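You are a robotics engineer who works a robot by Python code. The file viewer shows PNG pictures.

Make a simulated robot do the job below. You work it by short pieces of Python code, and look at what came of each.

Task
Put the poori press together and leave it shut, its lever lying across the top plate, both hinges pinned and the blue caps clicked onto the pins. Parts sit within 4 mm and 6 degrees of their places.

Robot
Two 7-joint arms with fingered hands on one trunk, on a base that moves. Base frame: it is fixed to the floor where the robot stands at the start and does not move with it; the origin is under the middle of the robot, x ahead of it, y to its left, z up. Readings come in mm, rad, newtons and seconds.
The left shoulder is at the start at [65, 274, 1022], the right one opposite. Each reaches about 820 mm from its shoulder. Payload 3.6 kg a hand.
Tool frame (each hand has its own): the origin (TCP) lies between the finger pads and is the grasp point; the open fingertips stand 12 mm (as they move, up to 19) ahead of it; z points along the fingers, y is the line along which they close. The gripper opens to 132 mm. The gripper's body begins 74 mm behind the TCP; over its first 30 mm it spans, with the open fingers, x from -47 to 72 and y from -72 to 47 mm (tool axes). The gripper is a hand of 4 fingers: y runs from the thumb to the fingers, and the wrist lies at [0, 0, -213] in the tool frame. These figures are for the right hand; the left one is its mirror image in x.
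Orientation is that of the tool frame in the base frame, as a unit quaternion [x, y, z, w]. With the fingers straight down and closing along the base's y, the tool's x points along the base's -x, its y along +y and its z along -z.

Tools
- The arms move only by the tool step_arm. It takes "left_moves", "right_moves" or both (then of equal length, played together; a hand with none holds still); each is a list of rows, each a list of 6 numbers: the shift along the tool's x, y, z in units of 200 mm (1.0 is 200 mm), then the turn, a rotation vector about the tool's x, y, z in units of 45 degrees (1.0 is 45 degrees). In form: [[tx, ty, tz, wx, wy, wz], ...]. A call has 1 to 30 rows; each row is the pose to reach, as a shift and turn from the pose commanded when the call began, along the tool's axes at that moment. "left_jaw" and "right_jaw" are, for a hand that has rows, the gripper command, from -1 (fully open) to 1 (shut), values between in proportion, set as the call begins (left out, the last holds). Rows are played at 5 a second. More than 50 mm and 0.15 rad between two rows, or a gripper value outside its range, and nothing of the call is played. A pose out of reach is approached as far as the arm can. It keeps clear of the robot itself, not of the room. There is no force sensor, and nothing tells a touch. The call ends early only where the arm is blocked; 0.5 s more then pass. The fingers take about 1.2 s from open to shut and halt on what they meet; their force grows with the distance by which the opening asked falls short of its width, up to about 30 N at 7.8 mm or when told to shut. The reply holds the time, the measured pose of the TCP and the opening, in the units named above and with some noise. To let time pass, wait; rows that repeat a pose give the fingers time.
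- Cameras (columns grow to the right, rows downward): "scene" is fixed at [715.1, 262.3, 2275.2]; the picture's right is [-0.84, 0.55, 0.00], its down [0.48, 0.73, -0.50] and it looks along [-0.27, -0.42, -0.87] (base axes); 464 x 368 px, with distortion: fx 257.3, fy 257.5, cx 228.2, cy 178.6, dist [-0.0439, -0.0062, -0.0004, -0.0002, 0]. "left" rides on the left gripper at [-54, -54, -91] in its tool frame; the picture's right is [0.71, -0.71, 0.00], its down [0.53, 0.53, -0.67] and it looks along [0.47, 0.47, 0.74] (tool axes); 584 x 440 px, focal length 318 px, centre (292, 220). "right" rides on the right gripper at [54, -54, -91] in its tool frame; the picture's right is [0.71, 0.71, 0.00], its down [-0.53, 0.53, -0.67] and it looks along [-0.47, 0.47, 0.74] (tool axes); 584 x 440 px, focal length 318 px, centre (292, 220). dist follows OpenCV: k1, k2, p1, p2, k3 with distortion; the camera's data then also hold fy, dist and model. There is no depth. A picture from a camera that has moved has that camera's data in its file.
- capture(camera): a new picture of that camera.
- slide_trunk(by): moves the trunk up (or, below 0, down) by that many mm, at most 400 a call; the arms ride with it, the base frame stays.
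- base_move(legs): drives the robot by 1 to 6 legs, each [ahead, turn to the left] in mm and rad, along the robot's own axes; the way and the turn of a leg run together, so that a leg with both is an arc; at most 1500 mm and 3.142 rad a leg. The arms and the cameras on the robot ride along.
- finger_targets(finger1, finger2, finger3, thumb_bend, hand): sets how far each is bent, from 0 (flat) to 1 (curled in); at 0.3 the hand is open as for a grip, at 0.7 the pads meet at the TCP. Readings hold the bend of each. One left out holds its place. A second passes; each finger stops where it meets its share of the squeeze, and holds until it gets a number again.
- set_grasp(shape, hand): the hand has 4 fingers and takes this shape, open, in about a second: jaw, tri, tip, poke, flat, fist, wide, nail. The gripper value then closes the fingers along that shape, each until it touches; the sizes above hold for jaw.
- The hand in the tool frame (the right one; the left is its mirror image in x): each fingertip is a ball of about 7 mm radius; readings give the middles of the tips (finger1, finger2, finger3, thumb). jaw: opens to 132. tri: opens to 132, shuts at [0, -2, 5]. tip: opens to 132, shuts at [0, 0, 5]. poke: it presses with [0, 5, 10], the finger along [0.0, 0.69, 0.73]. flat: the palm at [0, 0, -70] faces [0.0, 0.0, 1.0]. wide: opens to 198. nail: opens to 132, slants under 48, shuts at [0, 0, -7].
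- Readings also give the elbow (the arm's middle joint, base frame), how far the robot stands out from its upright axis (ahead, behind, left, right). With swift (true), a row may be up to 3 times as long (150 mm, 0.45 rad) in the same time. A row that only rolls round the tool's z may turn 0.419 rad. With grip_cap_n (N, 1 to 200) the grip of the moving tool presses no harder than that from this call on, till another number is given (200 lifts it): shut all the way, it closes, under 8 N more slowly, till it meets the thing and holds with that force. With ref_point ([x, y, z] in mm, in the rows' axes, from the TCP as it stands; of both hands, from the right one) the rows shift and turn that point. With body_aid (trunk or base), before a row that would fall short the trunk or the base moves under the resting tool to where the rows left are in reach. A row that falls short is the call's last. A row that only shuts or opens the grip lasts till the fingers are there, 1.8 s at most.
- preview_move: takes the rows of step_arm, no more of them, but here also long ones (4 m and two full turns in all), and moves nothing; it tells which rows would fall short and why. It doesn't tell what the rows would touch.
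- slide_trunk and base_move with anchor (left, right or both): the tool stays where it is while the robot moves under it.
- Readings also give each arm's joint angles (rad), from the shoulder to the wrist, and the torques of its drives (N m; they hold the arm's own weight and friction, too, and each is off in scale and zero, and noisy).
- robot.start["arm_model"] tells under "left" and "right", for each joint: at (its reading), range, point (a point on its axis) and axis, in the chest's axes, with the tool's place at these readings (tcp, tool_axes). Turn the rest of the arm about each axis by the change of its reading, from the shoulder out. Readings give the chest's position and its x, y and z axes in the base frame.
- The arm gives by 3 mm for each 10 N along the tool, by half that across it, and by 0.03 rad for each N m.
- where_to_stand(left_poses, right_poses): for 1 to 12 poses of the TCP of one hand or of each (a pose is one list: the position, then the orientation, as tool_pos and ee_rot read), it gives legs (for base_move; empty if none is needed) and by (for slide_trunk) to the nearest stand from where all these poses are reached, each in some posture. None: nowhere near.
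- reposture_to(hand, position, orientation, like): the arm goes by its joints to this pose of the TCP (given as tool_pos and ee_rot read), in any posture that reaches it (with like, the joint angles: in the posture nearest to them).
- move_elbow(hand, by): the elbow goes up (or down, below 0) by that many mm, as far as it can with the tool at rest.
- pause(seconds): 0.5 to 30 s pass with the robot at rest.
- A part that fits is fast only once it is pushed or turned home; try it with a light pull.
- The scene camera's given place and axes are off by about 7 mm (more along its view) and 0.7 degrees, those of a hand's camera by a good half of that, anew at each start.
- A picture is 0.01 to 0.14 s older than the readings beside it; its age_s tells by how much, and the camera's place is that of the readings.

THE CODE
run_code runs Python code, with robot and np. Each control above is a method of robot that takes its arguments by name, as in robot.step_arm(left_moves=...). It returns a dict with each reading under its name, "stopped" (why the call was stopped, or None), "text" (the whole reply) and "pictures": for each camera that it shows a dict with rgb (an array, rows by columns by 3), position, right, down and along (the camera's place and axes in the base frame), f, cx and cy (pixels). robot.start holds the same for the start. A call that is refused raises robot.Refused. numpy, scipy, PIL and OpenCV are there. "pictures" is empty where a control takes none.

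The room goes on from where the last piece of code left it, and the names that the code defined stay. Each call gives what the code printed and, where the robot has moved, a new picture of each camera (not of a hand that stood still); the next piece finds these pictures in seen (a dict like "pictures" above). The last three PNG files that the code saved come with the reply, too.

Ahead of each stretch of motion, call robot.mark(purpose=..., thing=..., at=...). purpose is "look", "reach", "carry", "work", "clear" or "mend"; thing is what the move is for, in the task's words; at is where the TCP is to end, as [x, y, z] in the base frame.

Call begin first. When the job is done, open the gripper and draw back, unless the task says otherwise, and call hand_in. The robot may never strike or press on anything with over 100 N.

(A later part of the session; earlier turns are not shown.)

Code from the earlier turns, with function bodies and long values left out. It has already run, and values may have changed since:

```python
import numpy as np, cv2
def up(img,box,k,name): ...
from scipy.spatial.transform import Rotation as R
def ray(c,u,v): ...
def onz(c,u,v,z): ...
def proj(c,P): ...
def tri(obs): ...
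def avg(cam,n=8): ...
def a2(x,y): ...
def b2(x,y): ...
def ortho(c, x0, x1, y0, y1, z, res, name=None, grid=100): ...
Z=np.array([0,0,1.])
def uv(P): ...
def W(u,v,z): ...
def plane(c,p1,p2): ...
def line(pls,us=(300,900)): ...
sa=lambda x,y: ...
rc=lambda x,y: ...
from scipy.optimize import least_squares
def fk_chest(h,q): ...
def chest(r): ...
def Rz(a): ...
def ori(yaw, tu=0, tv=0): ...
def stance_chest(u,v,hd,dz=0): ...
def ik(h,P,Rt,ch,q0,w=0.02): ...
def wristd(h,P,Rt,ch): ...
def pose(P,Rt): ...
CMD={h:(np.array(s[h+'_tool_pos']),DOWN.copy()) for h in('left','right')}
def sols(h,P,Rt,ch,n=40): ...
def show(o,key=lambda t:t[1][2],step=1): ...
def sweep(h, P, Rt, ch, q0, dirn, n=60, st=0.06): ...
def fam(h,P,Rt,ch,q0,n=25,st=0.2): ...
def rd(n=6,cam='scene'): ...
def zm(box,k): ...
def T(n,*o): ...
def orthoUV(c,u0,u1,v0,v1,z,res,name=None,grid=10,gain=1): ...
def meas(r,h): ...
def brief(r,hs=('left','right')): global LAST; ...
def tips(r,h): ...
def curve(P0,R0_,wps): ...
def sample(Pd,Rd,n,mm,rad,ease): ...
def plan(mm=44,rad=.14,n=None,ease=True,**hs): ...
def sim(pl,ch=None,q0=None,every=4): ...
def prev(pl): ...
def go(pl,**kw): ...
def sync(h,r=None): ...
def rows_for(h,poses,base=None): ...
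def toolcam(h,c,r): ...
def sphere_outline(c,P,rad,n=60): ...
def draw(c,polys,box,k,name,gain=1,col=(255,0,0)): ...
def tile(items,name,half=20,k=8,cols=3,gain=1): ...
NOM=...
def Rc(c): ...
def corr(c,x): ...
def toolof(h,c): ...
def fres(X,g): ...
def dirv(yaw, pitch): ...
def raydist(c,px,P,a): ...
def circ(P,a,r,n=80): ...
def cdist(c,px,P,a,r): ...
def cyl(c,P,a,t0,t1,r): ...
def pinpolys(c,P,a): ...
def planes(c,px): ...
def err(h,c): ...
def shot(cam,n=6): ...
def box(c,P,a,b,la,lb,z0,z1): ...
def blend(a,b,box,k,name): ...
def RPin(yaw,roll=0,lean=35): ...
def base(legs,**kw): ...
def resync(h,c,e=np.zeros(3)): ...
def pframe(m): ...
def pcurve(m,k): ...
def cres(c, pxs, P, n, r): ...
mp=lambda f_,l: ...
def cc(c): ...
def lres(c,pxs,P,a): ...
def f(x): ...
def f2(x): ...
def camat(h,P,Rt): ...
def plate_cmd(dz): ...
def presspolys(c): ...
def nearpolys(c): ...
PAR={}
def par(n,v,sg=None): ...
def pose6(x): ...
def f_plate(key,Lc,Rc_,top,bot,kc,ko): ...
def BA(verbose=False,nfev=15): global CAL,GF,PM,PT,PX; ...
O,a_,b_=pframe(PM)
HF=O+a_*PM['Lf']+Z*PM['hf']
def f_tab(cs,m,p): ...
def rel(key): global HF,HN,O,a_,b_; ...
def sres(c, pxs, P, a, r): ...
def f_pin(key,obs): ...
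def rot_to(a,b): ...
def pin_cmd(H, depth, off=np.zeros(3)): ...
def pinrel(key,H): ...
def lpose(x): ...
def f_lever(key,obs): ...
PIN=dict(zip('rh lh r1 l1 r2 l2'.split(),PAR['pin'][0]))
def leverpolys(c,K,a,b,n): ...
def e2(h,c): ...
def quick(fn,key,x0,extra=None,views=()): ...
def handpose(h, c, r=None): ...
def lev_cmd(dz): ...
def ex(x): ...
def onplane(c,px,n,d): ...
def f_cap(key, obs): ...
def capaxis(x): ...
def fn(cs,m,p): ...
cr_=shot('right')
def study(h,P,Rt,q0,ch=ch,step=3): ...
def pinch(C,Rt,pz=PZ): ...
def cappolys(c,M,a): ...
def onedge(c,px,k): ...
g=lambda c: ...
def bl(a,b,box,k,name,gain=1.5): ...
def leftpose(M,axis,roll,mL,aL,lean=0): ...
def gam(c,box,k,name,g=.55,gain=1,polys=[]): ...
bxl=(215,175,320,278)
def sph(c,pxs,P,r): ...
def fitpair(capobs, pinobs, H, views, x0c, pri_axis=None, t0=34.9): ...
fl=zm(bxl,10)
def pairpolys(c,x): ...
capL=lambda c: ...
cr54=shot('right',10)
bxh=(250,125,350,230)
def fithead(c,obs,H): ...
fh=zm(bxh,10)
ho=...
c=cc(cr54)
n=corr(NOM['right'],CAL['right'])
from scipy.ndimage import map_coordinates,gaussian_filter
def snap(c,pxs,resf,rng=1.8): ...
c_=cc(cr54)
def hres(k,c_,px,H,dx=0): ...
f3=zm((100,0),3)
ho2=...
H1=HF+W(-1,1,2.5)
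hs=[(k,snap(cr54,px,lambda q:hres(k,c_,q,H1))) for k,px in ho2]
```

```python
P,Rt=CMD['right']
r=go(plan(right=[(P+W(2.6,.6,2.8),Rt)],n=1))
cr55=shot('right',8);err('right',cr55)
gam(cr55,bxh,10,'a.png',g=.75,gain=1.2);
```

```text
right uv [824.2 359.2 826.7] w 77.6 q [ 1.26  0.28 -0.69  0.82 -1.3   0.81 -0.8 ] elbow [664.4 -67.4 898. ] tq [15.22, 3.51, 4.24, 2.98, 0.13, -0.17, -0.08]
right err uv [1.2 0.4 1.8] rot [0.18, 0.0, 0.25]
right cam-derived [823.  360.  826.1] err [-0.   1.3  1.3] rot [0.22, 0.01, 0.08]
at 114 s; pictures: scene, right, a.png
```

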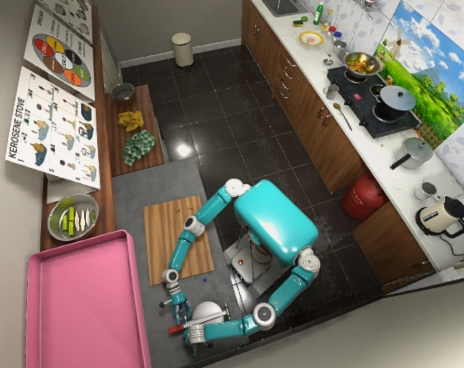

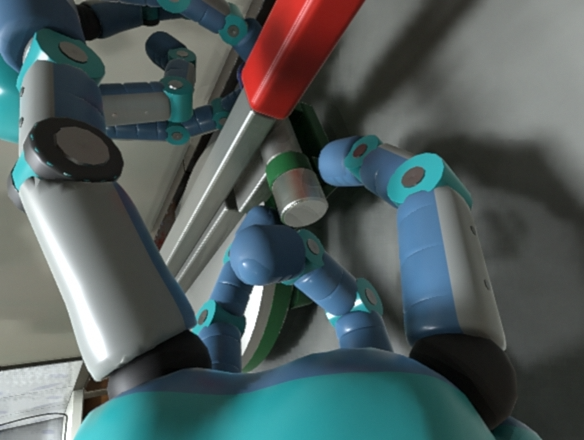

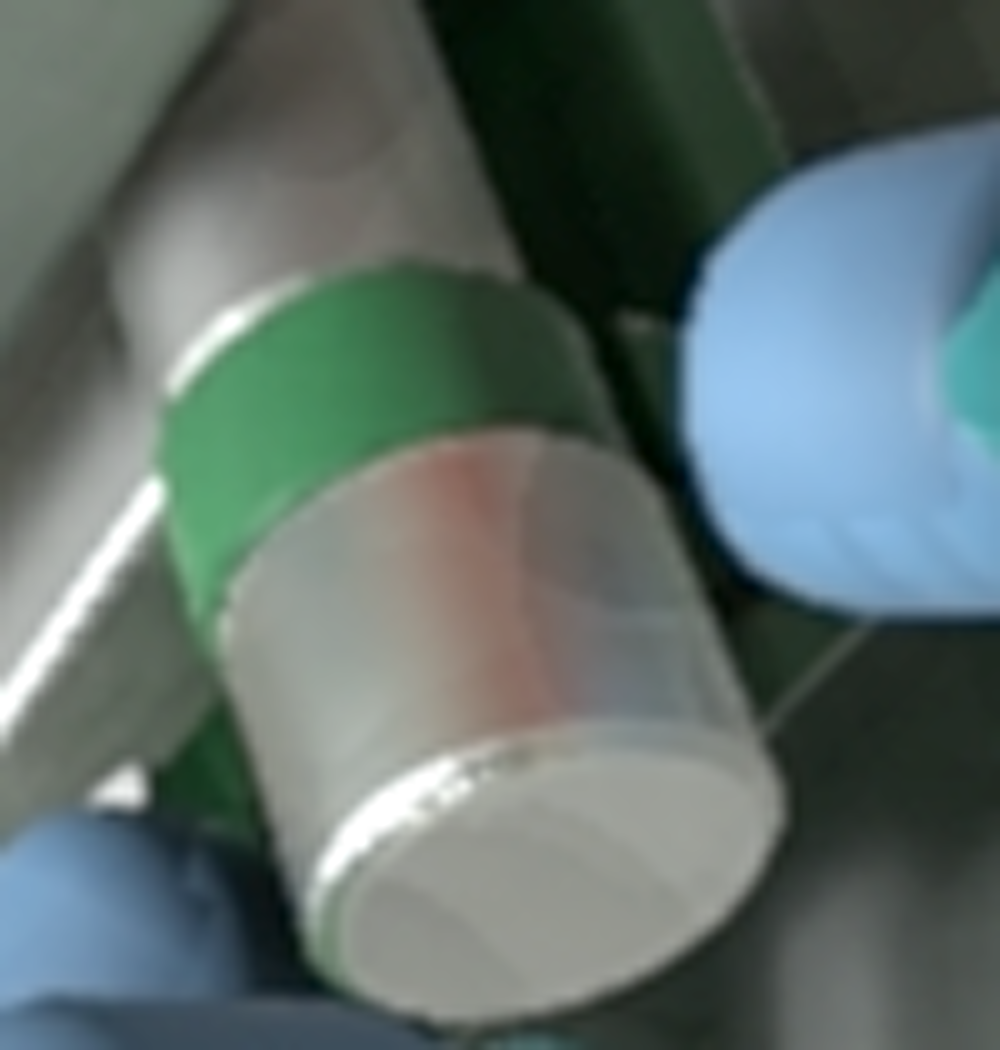

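```python
n=corr(NOM['right'],CAL['right']);print(proj(n,[0,0,7.3]))
c_=cc(cr55)
ho=[('sil',mp(fh,[(232,700),(268,810),(300,920),(680,530),(720,630),(760,735)])),('junc',mp(fh,[(220,620),(270,520),(370,458),(500,427),(610,452)])),
 ('end',mp(fh,[(350,993),(480,1025),(620,990),(725,920),(783,830)])),('lugi',mp(fh,[(162,440),(210,350),(310,283),(420,262),(525,285)])),('lsil',mp(fh,[(178,550),(205,630),(605,375)]))]
Ph,Rh=handpose('right',cr55)
for bias in(0,.6):
    so=least_squares(lambda x:np.r_[np.concatenate([hres(k,c_,px,HF+W(*x[:3]),x[3])-bias for k,px in ho])/.6,x[:3]/2,x[3]/2],np.zeros(4),loss='soft_l1',f_scale=1.5);print(so.x)
    Hm=HF+W(*so.x[:3])-b_*(PM['wo']+so.x[3]+7.65);print('head middle in tool',Rh.T@(Hm-Ph),' minus pinch centre, uv',uv(Hm-Ph-Rh[:,2]*7.3))
```

```text
[[299.4 193.8]]
[ 3.6 -4.   4.7 -0.3]
head middle in tool [ 0.7 -1.   2.7]  minus pinch centre, uv [ 1.3 -3.9  2.4]
[ 1.9 -2.3  3.  -0.1]
head middle in tool [-0.5  0.3  4.9]  minus pinch centre, uv [-0.3 -2.4  0.7]
at 114 s; pictures: none, as the robot has not moved
```

```python
r=robot.finger_targets(finger1=0.72,finger3=0.72,hand='right');brief(r);tips(r,'right')
cr56=shot('right',8);cl56=shot('left',16)
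gam(cr56,bxh,10,'a.png',g=.75,gain=1.2);gam(cl56,bxl,10,'b.png',g=.7,gain=1.5);blend(cr55,cr56,(140,40,420,380),3,'c.png')
```

```text
left uv [815.6 452.  833.3] w 76.8 q [ 1.74  0.52 -1.49  0.73 -1.41  1.22  1.77] elbow [ 465.7  472.4 1044.8] tq [17.49, 3.07, 4.04, -1.65, -0.1, -0.28, -0.36]
right uv [823.3 358.2 825.2] w 76.1 q [ 1.26  0.28 -0.69  0.83 -1.3   0.81 -0.8 ] elbow [663.8 -66.9 897.4] tq [14.32, 3.46, 3.49, 2.08, -0.21, -0.26, -0.15]
right [0.66, 1.0, 0.63, 0.31] [[11.8, -0.3, 7.1], [-0.4, -17.5, -39.2], [-15.1, 0.0, 8.5], [-0.6, -90.3, -5.2]]
at 115 s; pictures: scene, a.png, b.png, c.png
```

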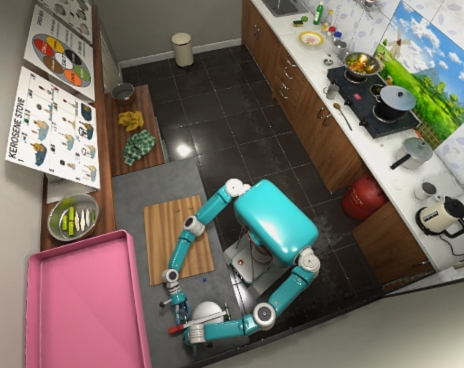

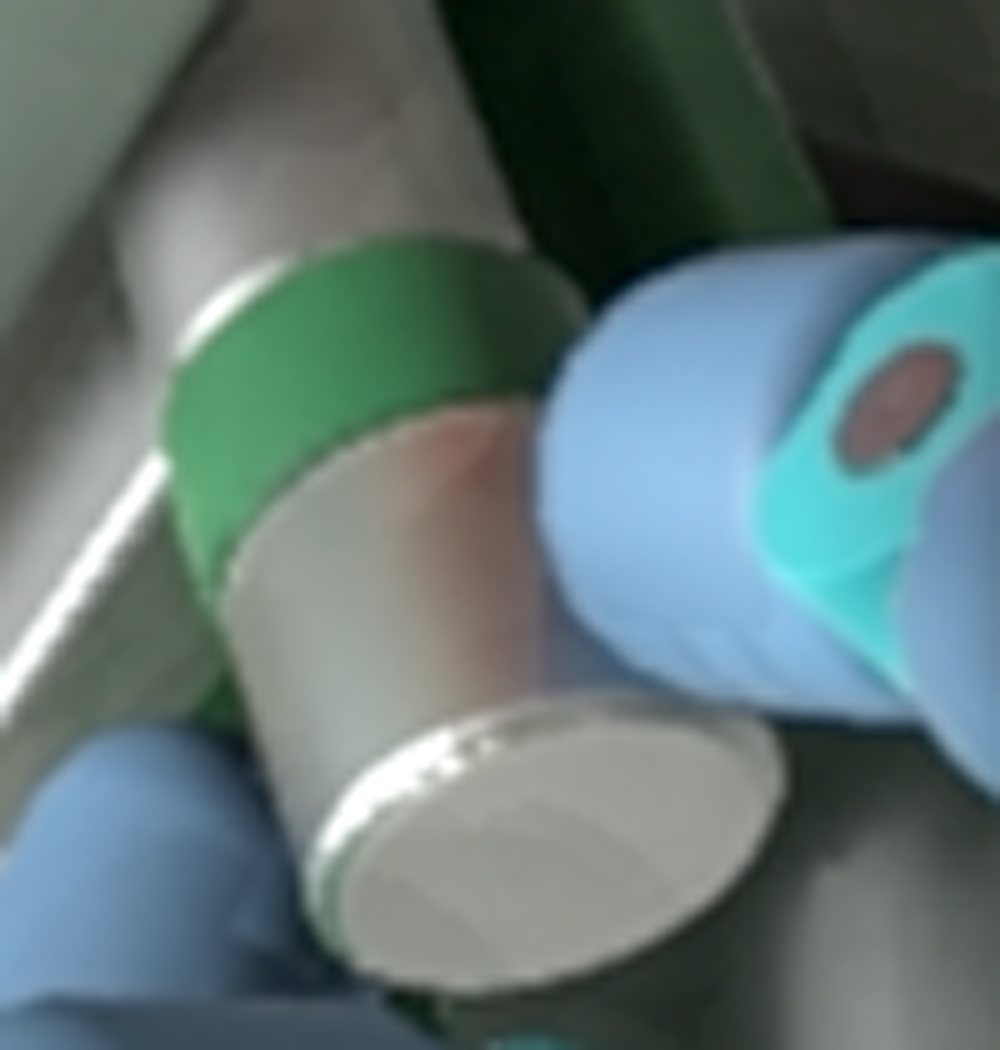

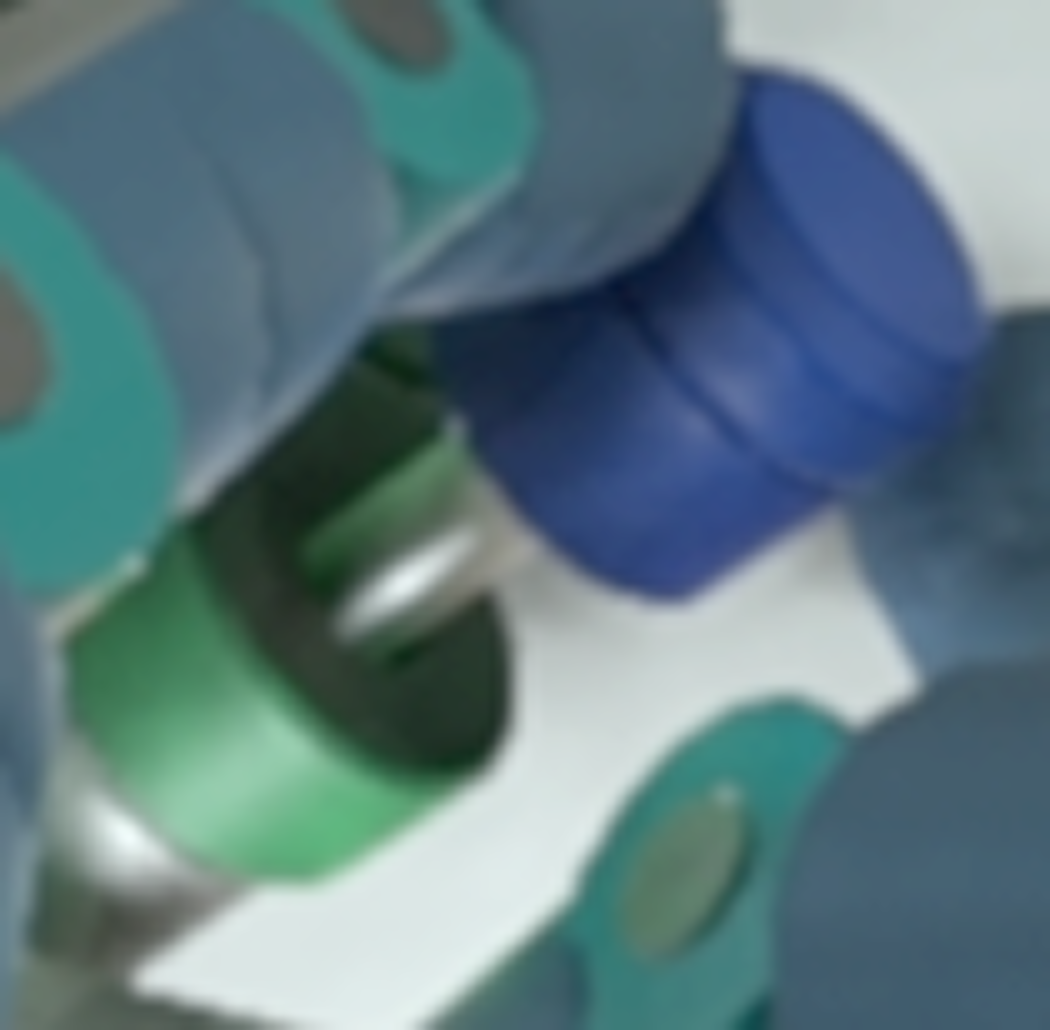

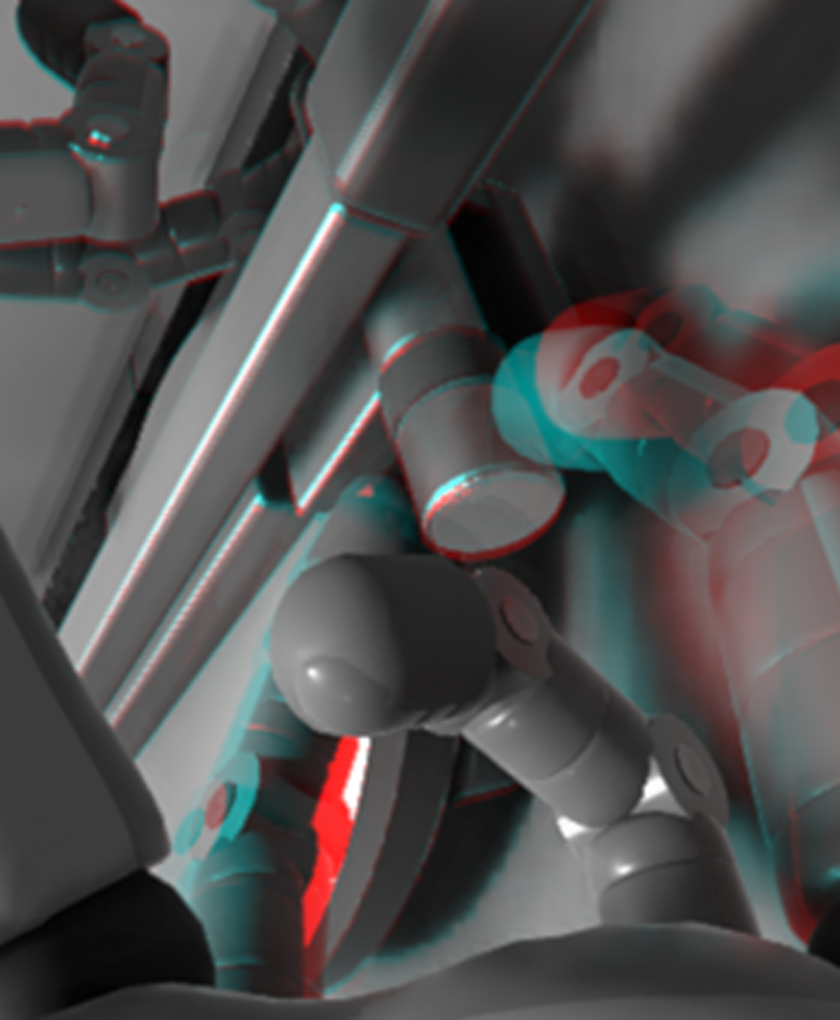

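```python
P,Rt=CMD['left']
robot.mark(purpose='work',thing='first blue cap',at=list(map(float,P-b_*13)))
r=go(plan(left=[(P-b_*7.5-Z*.3,Rt)],n=4))
cl57=shot('left',16);cr57=shot('right',8);err('left',cl57)
gam(cl57,bxl,10,'b.png',g=.7,gain=1.5);blend(cr56,cr57,(140,40,420,380),3,'c.png')
```

```text
left uv [818.5 443.4 831.2] w 76.8 q [ 1.74  0.51 -1.49  0.75 -1.41  1.22  1.8 ] elbow [ 464.9  470.8 1044.9] tq [17.14, 3.88, 3.96, -1.29, -0.19, -0.32, -0.32]
left err uv [ 1.1 -1.8  0.4] rot [-0.14, -0.1, -0.14]
left cam-derived [817.7 443.8 829.7] err [ 0.2 -1.3 -1.1] rot [-0.07, -0.05, -0.15]
at 116 s; pictures: scene, left, b.png, c.png
```

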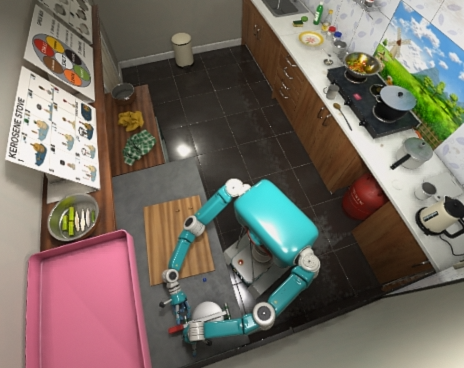

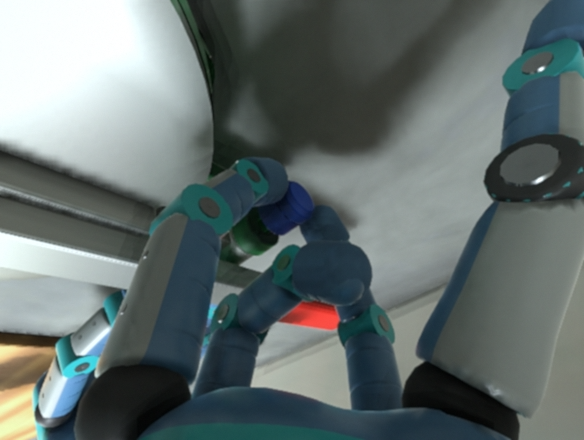

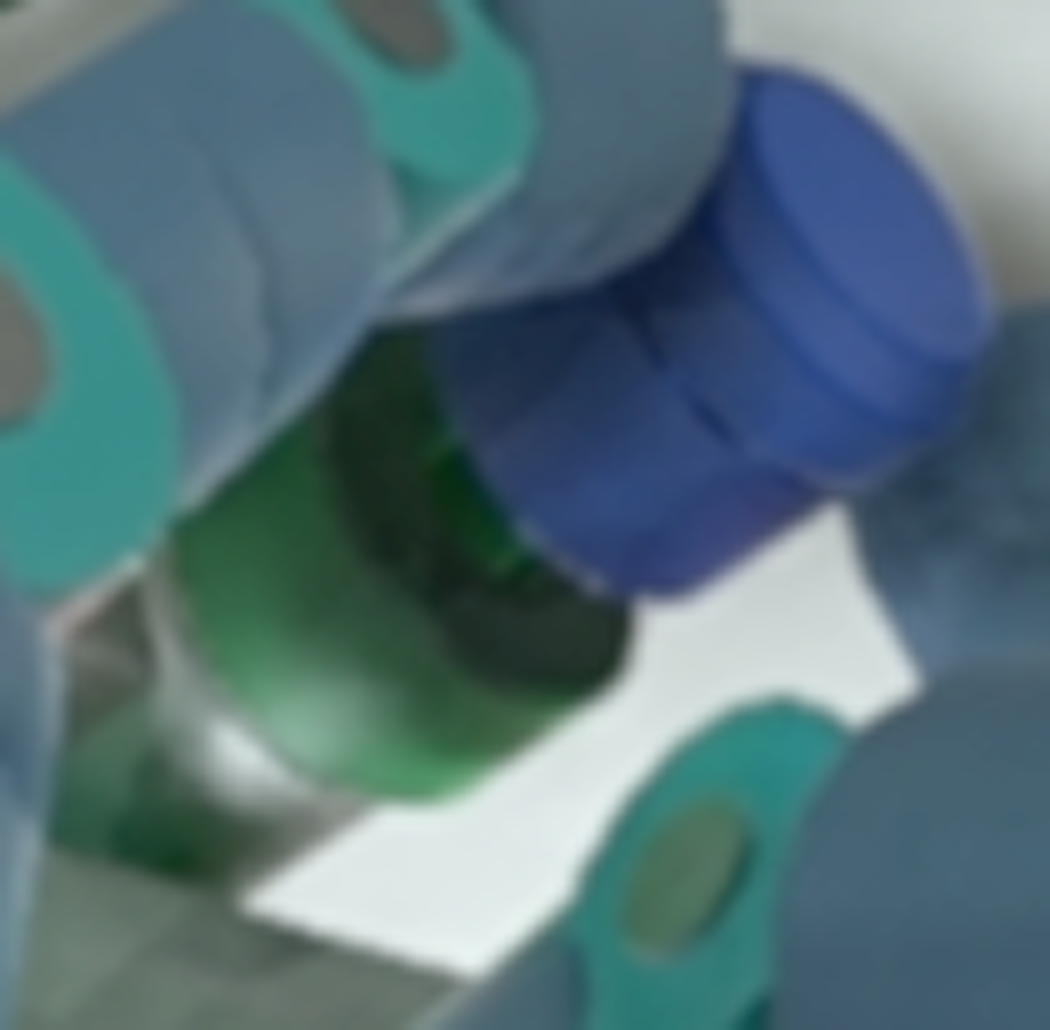

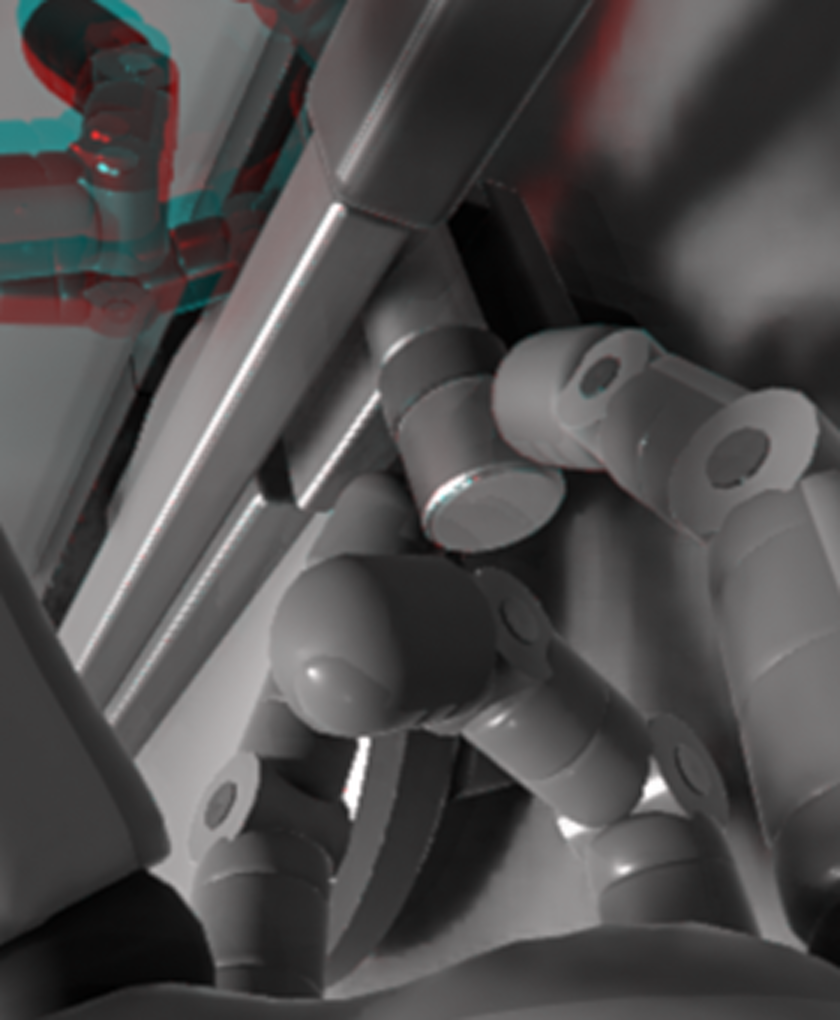

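```python
def gapfit(c,capobs,lugpx,verbose=True):
    # cap pose in this view (depth tied to the pinch), lug face coaxial with it
    c_=cc(c);Ph,Rh=handpose('left',c)
    def f(x):
        p={k:v[0] for k,v in PAR.items()};p['c']=x[:5];M=W(*x[:3]);a=capaxis(x)
        L=M-b_*x[5]+a_*x[6]+Z*x[7];ml=Rh.T@(M+a*10.5-Ph)
        return np.r_[f_cap('c',capobs)(cc,PM,p),cres(c_,lugpx,L,b_,PM['rl'])/.6,x[3]/1.5,x[4]/1.5,(ml[0]+.2)/.5,x[6:8]/.5]
    M0=Ph+Rh@[0,10.7,7.5]
    so=least_squares(f,np.r_[uv(M0),0,0,5,0,0],loss='soft_l1',f_scale=1.5);x=so.x
    print('gap %.2f'%x[5],'off',x[6:8],'cap',x[:5],'in hand',Rh.T@(W(*x[:3])-Ph),'lug res',so.fun[-5-len(lugpx):-5]);return x
gapfit(cl56,capL(cl56),mp(fl,[(514,685),(503,748),(450,785),(380,772),(300,712),(240,620),(500,600)]))
gapfit(cl57,capL(cl57),mp(fl,[(636,620),(618,675),(560,698),(490,680),(410,612),(350,520),(325,430)]))
P,Rt=CMD['left']
r=go(plan(left=[(P-b_*6,Rt)],n=4))
cl58=shot('left',16);cr58=shot('right',8);err('left',cl58);err('right',cr58);brief(r);tips(r,'left')
gam(cl58,bxl,10,'b.png',g=.7,gain=1.5);blend(cr57,cr58,(140,40,420,380),3,'c.png')
```

```text
gap 14.23 off [0.2 0.2] cap [819.4 441.3 821.6   0.2  -0. ] in hand [-0.2 12.   9.6] lug res [-0.9 -0.1  0.6  0.5 -0.2 -1.5  0. ]
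gap 6.60 off [0.3 0.2] cap [820.6 431.8 820.6   0.2  -0.1] in hand [-0.2 12.   9.6] lug res [-0.3 -0.1 -0.1  0.6  0.2 -0.2 -0.9]
left uv [817.5 440.5 830.6] w 76.8 q [ 1.74  0.51 -1.49  0.76 -1.41  1.22  1.81] elbow [ 466.4  468.  1045.5] tq [17.82, 1.36, 4.62, -0.33, 0.38, -0.44, -0.32]
left err uv [ 0.1  1.4 -0.2] rot [-0.04, -0.08, -0.01]
left cam-derived [816.8 439.  829.8] err [-0.7 -0.1 -1. ] rot [-0.03, -0.04, -0.07]
right cam-derived [823.  359.  825.5] err [0.  0.3 0.6] rot [0.28, -0.09, 0.18]
left uv [817.5 440.5 830.6] w 76.8 q [ 1.74  0.51 -1.49  0.76 -1.41  1.22  1.81] elbow [ 466.4  468.  1045.5] tq [17.82, 1.36, 4.62, -0.33, 0.38, -0.44, -0.32]
right uv [823.2 358.3 825.1] w 76.1 q [ 1.26  0.28 -0.69  0.83 -1.3   0.81 -0.8 ] elbow [663.8 -66.9 897.4] tq [14.38, 3.53, 3.34, 2.38, -0.1, -0.24, -0.09]
left [0.65, 1.0, 0.65, 0.31] [[-13.5, 0.1, 8.1], [-0.5, -17.2, -38.8], [12.5, 0.2, 7.9], [0.2, -89.8, -4.8]]
at 117 s; pictures: scene, left, b.png, c.png
```

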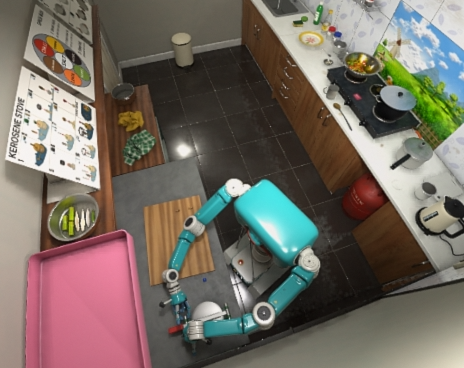

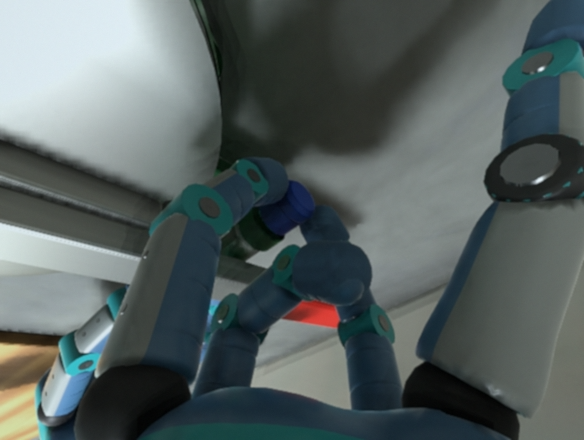

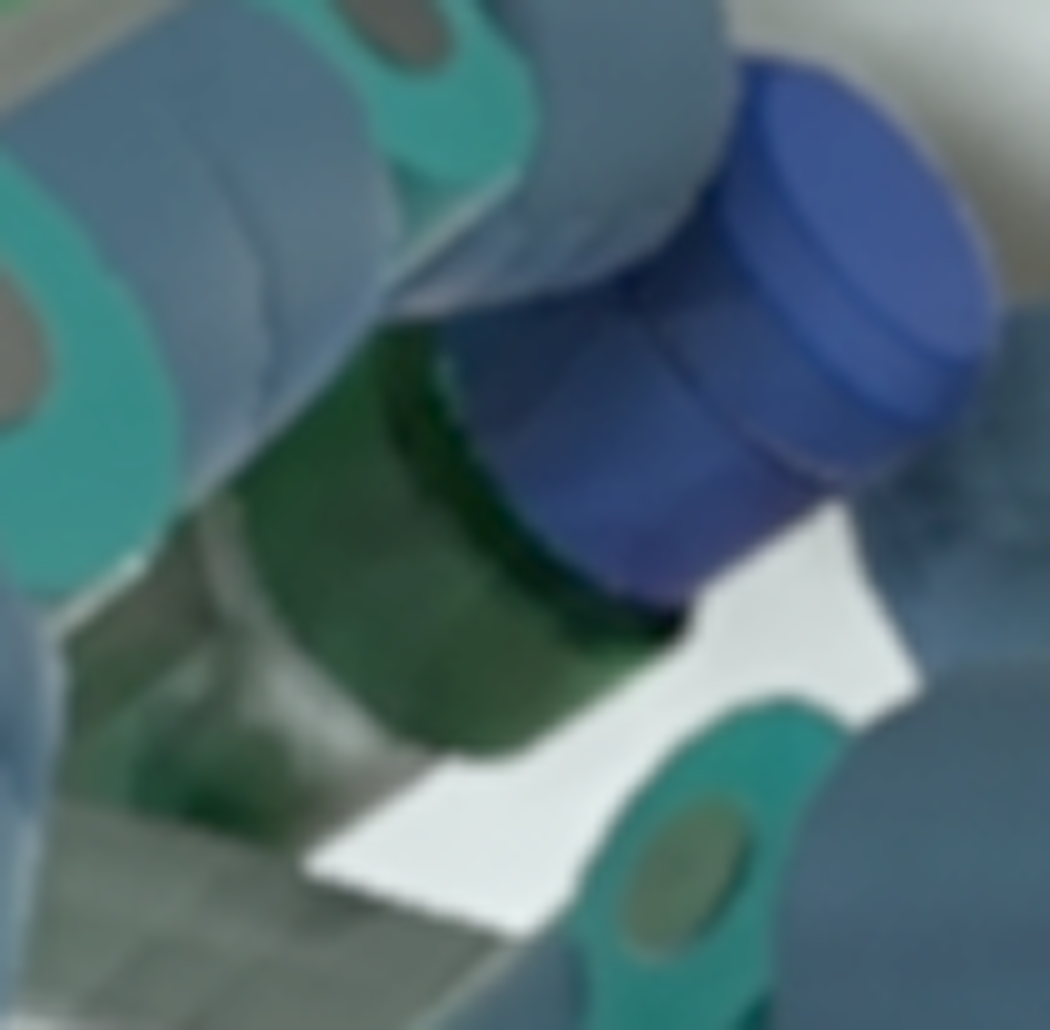

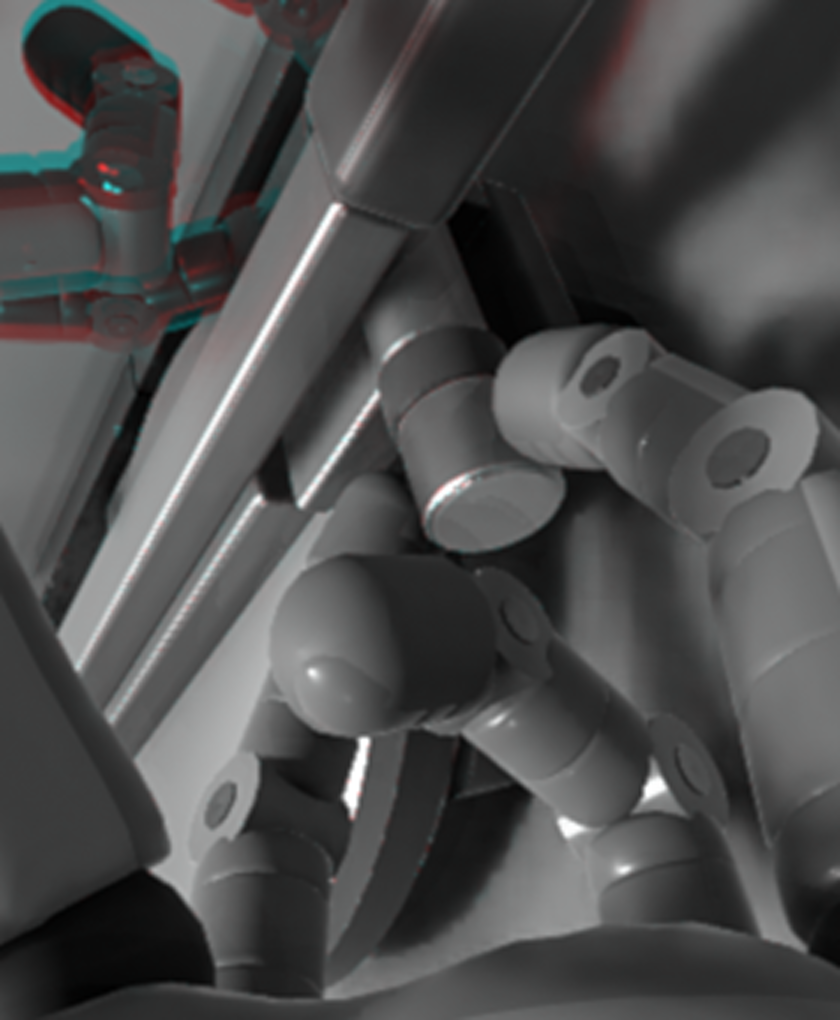

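```python
co58=[(cl58,'mouth',mp(fl,[(447,335),(480,435),(540,522),(600,577),(670,602)])),(cl58,'seam',mp(fl,[(650,318),(710,395),(770,446),(840,478)])),
(cl58,'top',mp(fl,[(764,100),(797,195),(862,282),(927,340),(977,358),(996,290),(914,145),(832,70)])),(cl58,'sil',mp(fl,[(735,576),(800,528),(860,485)]))]
x=gapfit(cl58,co58,mp(fl,[(688,620),(640,645),(570,632),(490,570),(425,490),(388,395)]))
def wrench(h,r,r0):
    q=np.array(r[h+'_joint angles']);cp,cR=chest(r);p0,R0_,_=fk_chest(h,q);J=np.zeros((6,7))
    for k in range(7):
        dq=q.copy();dq[k]+=1e-5;p,Rr,_=fk_chest(h,dq);J[:,k]=np.r_[cR@(p-p0)/1000,cR@R.from_matrix(Rr@R0_.T).as_rotvec()]/1e-5
    dt=np.array(r[h+'_joint torques'])-np.array(r0[h+'_joint torques']);w=1/np.array([.6,.5,.4,.3,.1,.1,.04])
    F=np.linalg.lstsq(J[:3].T*w[:,None],dt*w,rcond=None)[0];return uv(F)
r58=r
base_l={'left_joint torques':[17.3,3.5,4.05,-1.45,-.13,-.27,-.34]};base_r={'right_joint torques':[14.35,3.5,3.4,2.2,-.15,-.25,-.12]}
print('force the left arm exerts',wrench('left',r58,base_l),'right',wrench('right',r58,base_r))
```

```text
gap 2.98 off [0. 0.] cap [819.2 428.  821.2   0.2   0.2] in hand [-0.5 11.   8.9] lug res [ 0.1 -0.3  0.3 -0.   0.3 -0.3]
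force the left arm exerts [ 0.3 -2.9 -0.3] right [-0.2 -0.1  0.2]
at 117 s; pictures: none, as the robot has not moved
```

```python
P,Rt=CMD['left'];Pr,Rr=CMD['right']
r=go(plan(left=[(P-b_*4,Rt)],right=[(Pr+b_*1.5,Rr)],n=3))
cl59=shot('left',16);cr59=shot('right',8);err('left',cl59);err('right',cr59);tips(r,'left')
print('force the left arm exerts',wrench('left',r,base_l),'right',wrench('right',r,base_r))
gam(cl59,bxl,10,'b.png',g=.7,gain=1.5);blend(cr58,cr59,(140,40,420,380),3,'c.png')
```

```text
left uv [817.7 436.9 831.6] w 76.8 q [ 1.74  0.5  -1.49  0.76 -1.42  1.22  1.82] elbow [ 465.   466.  1048.5] tq [18.29, 0.16, 5.47, 0.85, 1.01, -0.64, -0.29]
right uv [823.  357.8 825.8] w 76.1 q [ 1.26  0.28 -0.69  0.82 -1.3   0.82 -0.8 ] elbow [663.5 -67.4 896.5] tq [15.79, 2.36, 3.21, 2.79, -0.02, -0.66, -0.11]
left err uv [0.3 1.8 0.8] rot [0.18, -0.16, 0.14]
right err uv [-0.  -2.5  0.9] rot [0.07, 0.06, 0.16]
left cam-derived [816.8 438.  830.5] err [-0.6  2.8 -0.3] rot [0.11, 0.0, 0.13]
right cam-derived [822.5 358.6 826.9] err [-0.5 -1.7  2.1] rot [0.16, 0.06, 0.18]
left [0.65, 1.0, 0.65, 0.31] [[-13.5, 0.1, 8.1], [-0.5, -17.2, -38.8], [12.5, 0.2, 7.9], [0.2, -89.8, -4.8]]
force the left arm exerts [ 0.3 -6.   0.3] right [0.8 4.2 0.3]
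at 118 s; pictures: scene, b.png, c.png
```

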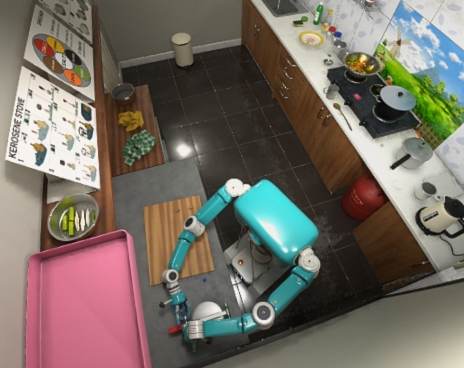

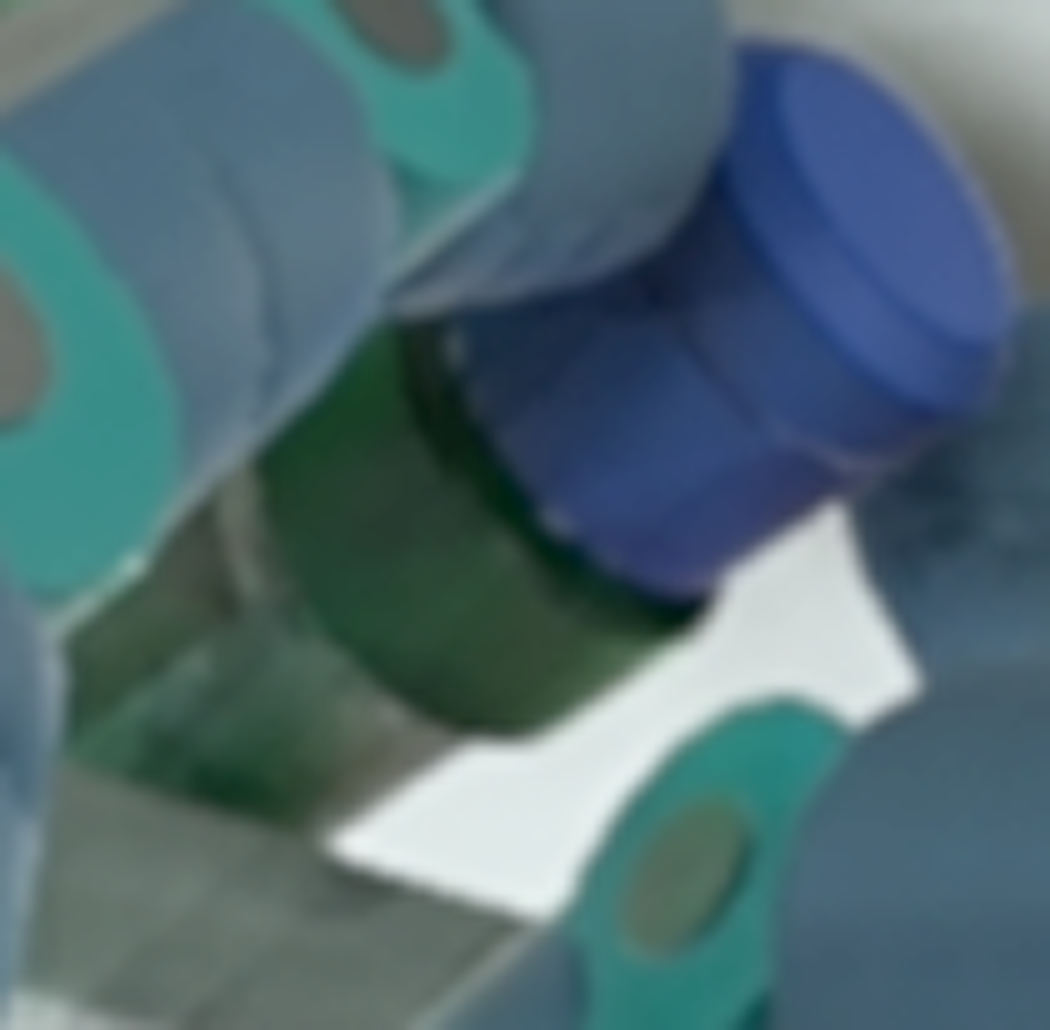

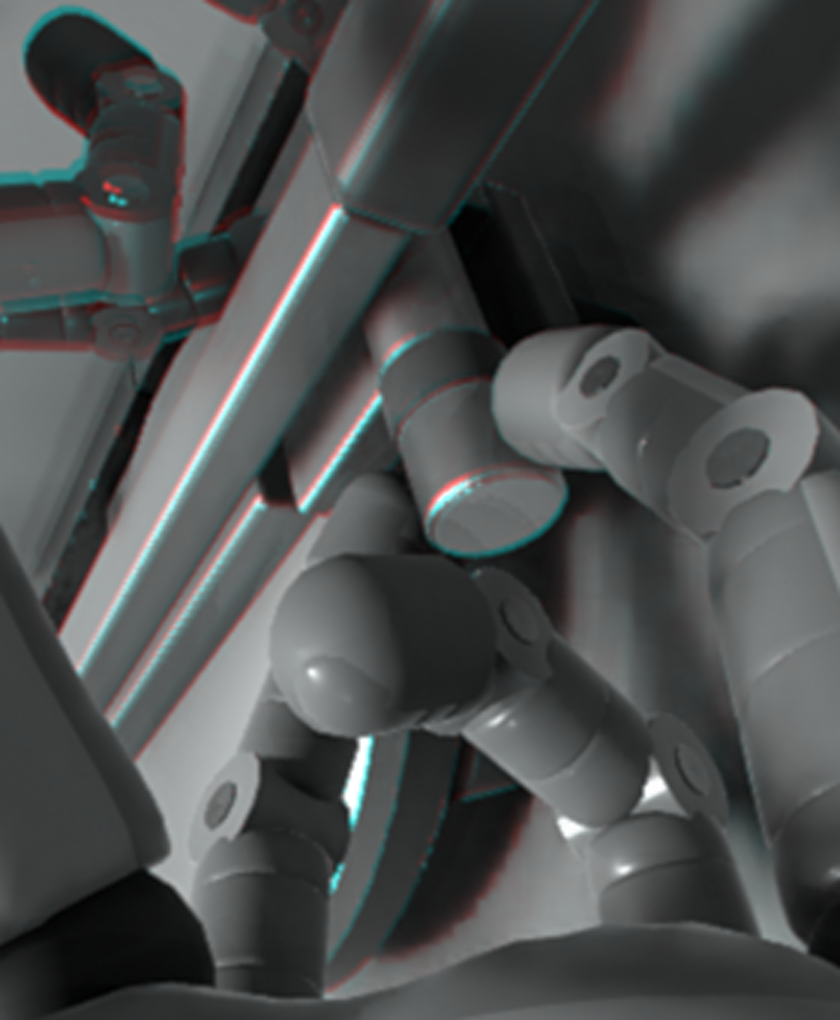

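```python
co59=[(cl59,'mouth',mp(fl,[(467,320),(500,420),(560,507),(620,562),(690,590)])),(cl59,'seam',mp(fl,[(670,303),(730,380),(790,433),(860,465)])),
(cl59,'top',mp(fl,[(781,85),(814,180),(880,267),(945,325),(995,343),(1014,275),(932,130),(850,55)])),(cl59,'sil',mp(fl,[(755,560),(820,513),(880,470)]))]
x=gapfit(cl59,co59,mp(fl,[(706,606),(660,630),(590,617),(510,555),(445,475),(408,380)]))
P,Rt=CMD['left'];Pr,Rr=CMD['right']
r=go(plan(left=[(P-b_*6,Rt)],right=[(Pr+b_*3,Rr)],n=3))
cl60=shot('left',16);cr60=shot('right',8);err('left',cl60);err('right',cr60);tips(r,'left')
print('force the left arm exerts',wrench('left',r,base_l),'right',wrench('right',r,base_r))
gam(cl60,bxl,10,'b.png',g=.7,gain=1.5);blend(cr59,cr60,(140,40,420,380),3,'c.png')
```

```text
gap 2.93 off [0. 0.] cap [819.5 427.9 821.6  -0.2   0.4] in hand [-0.3 10.2  9.2] lug res [ 0.1 -0.4  0.2  0.   0.4 -0.4]
left uv [818.4 432.8 830.4] w 76.7 q [ 1.75  0.5  -1.5   0.77 -1.42  1.22  1.84] elbow [ 465.7  466.  1048.8] tq [18.51, -1.92, 5.97, 1.2, 1.51, -0.65, -0.34]
right uv [823.2 360.5 827.7] w 75.9 q [ 1.27  0.27 -0.68  0.8  -1.29  0.82 -0.81] elbow [663.2 -63.4 899.5] tq [14.71, 1.07, 3.46, 2.68, -0.11, -0.51, -0.1]
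left err uv [ 1.   3.7 -0.4] rot [0.3, -0.15, 0.15]
right err uv [ 0.2 -2.8  2.8] rot [0.07, 0.06, 0.16]
left cam-derived [817.5 432.6 830.4] err [ 0.1  3.5 -0.4] rot [0.23, -0.09, 0.26]
right cam-derived [823.4 360.6 826.7] err [ 0.4 -2.6  1.8] rot [0.13, 0.04, 0.12]
left [0.65, 1.0, 0.66, 0.31] [[-13.5, 0.1, 8.1], [-0.5, -17.2, -38.8], [12.3, 0.6, 6.6], [0.2, -89.8, -4.8]]
force the left arm exerts [-0.2 -8.4  0.1] right [ 0.4  5.6 -1. ]
at 119 s; pictures: scene, left, b.png, c.png
```

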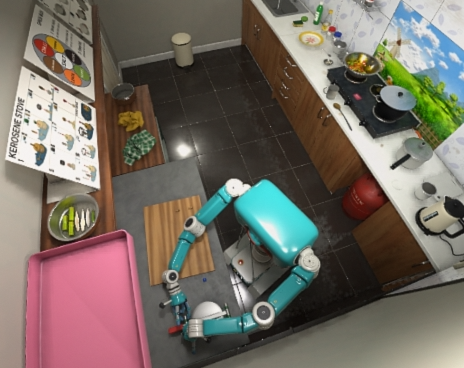

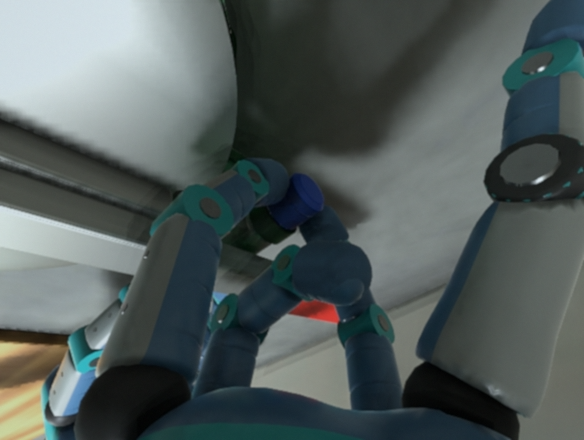

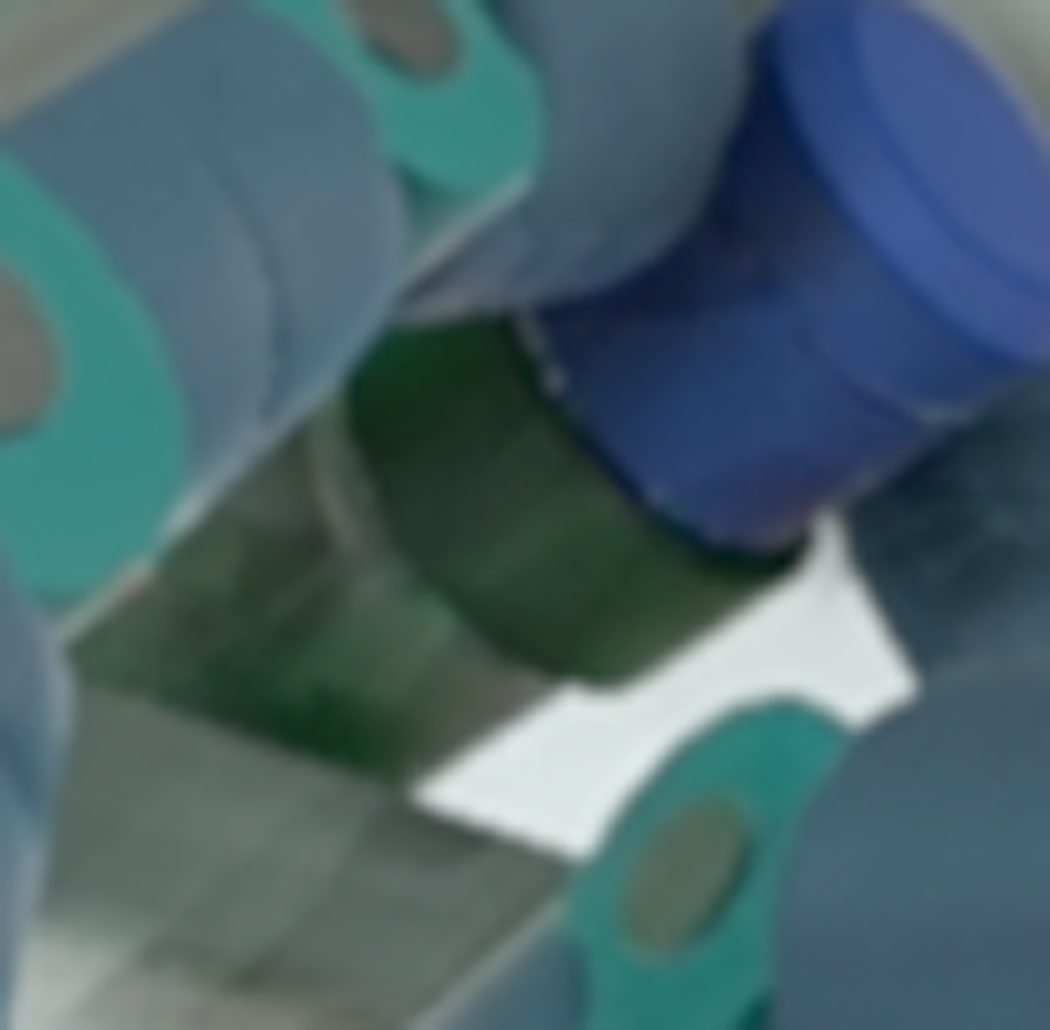

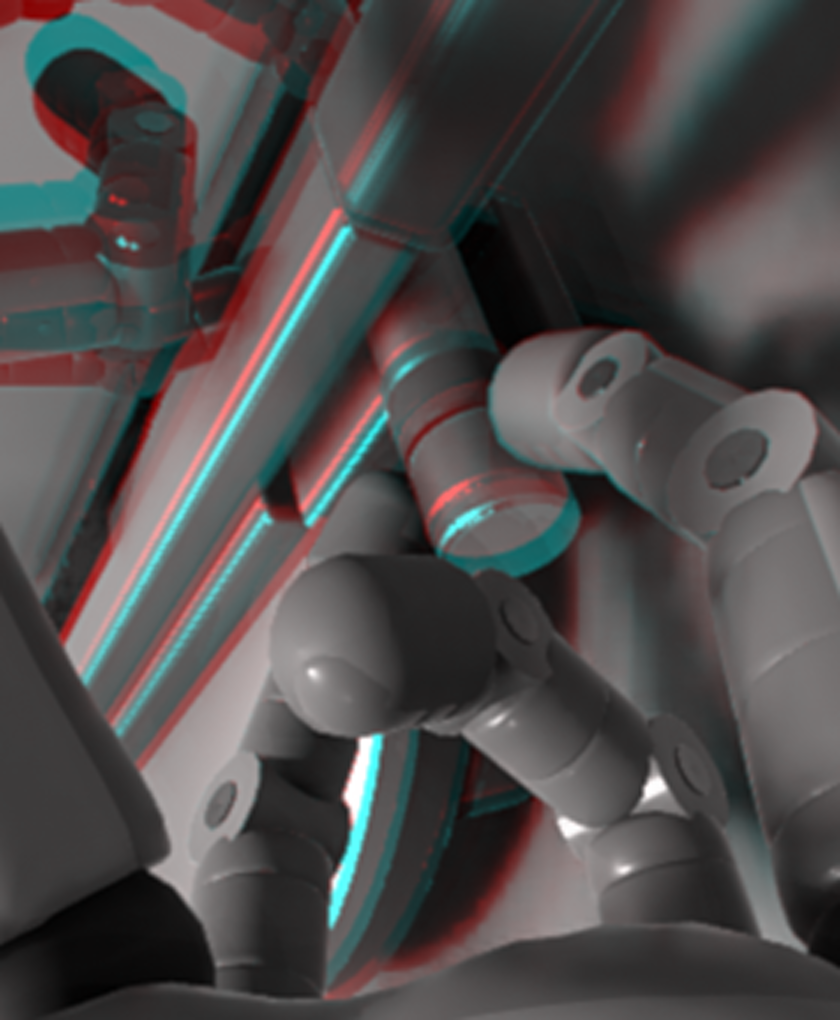

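```python
bxh2=(250,135,350,240);gam(cr60,bxh2,10,'a.png',g=.7,gain=1.3)
bxl2=(232,163,332,258);gam(cl60,bxl2,11,'b.png',g=.6,gain=1.8);
```

```text
at 119 s; pictures: a.png, b.png
```

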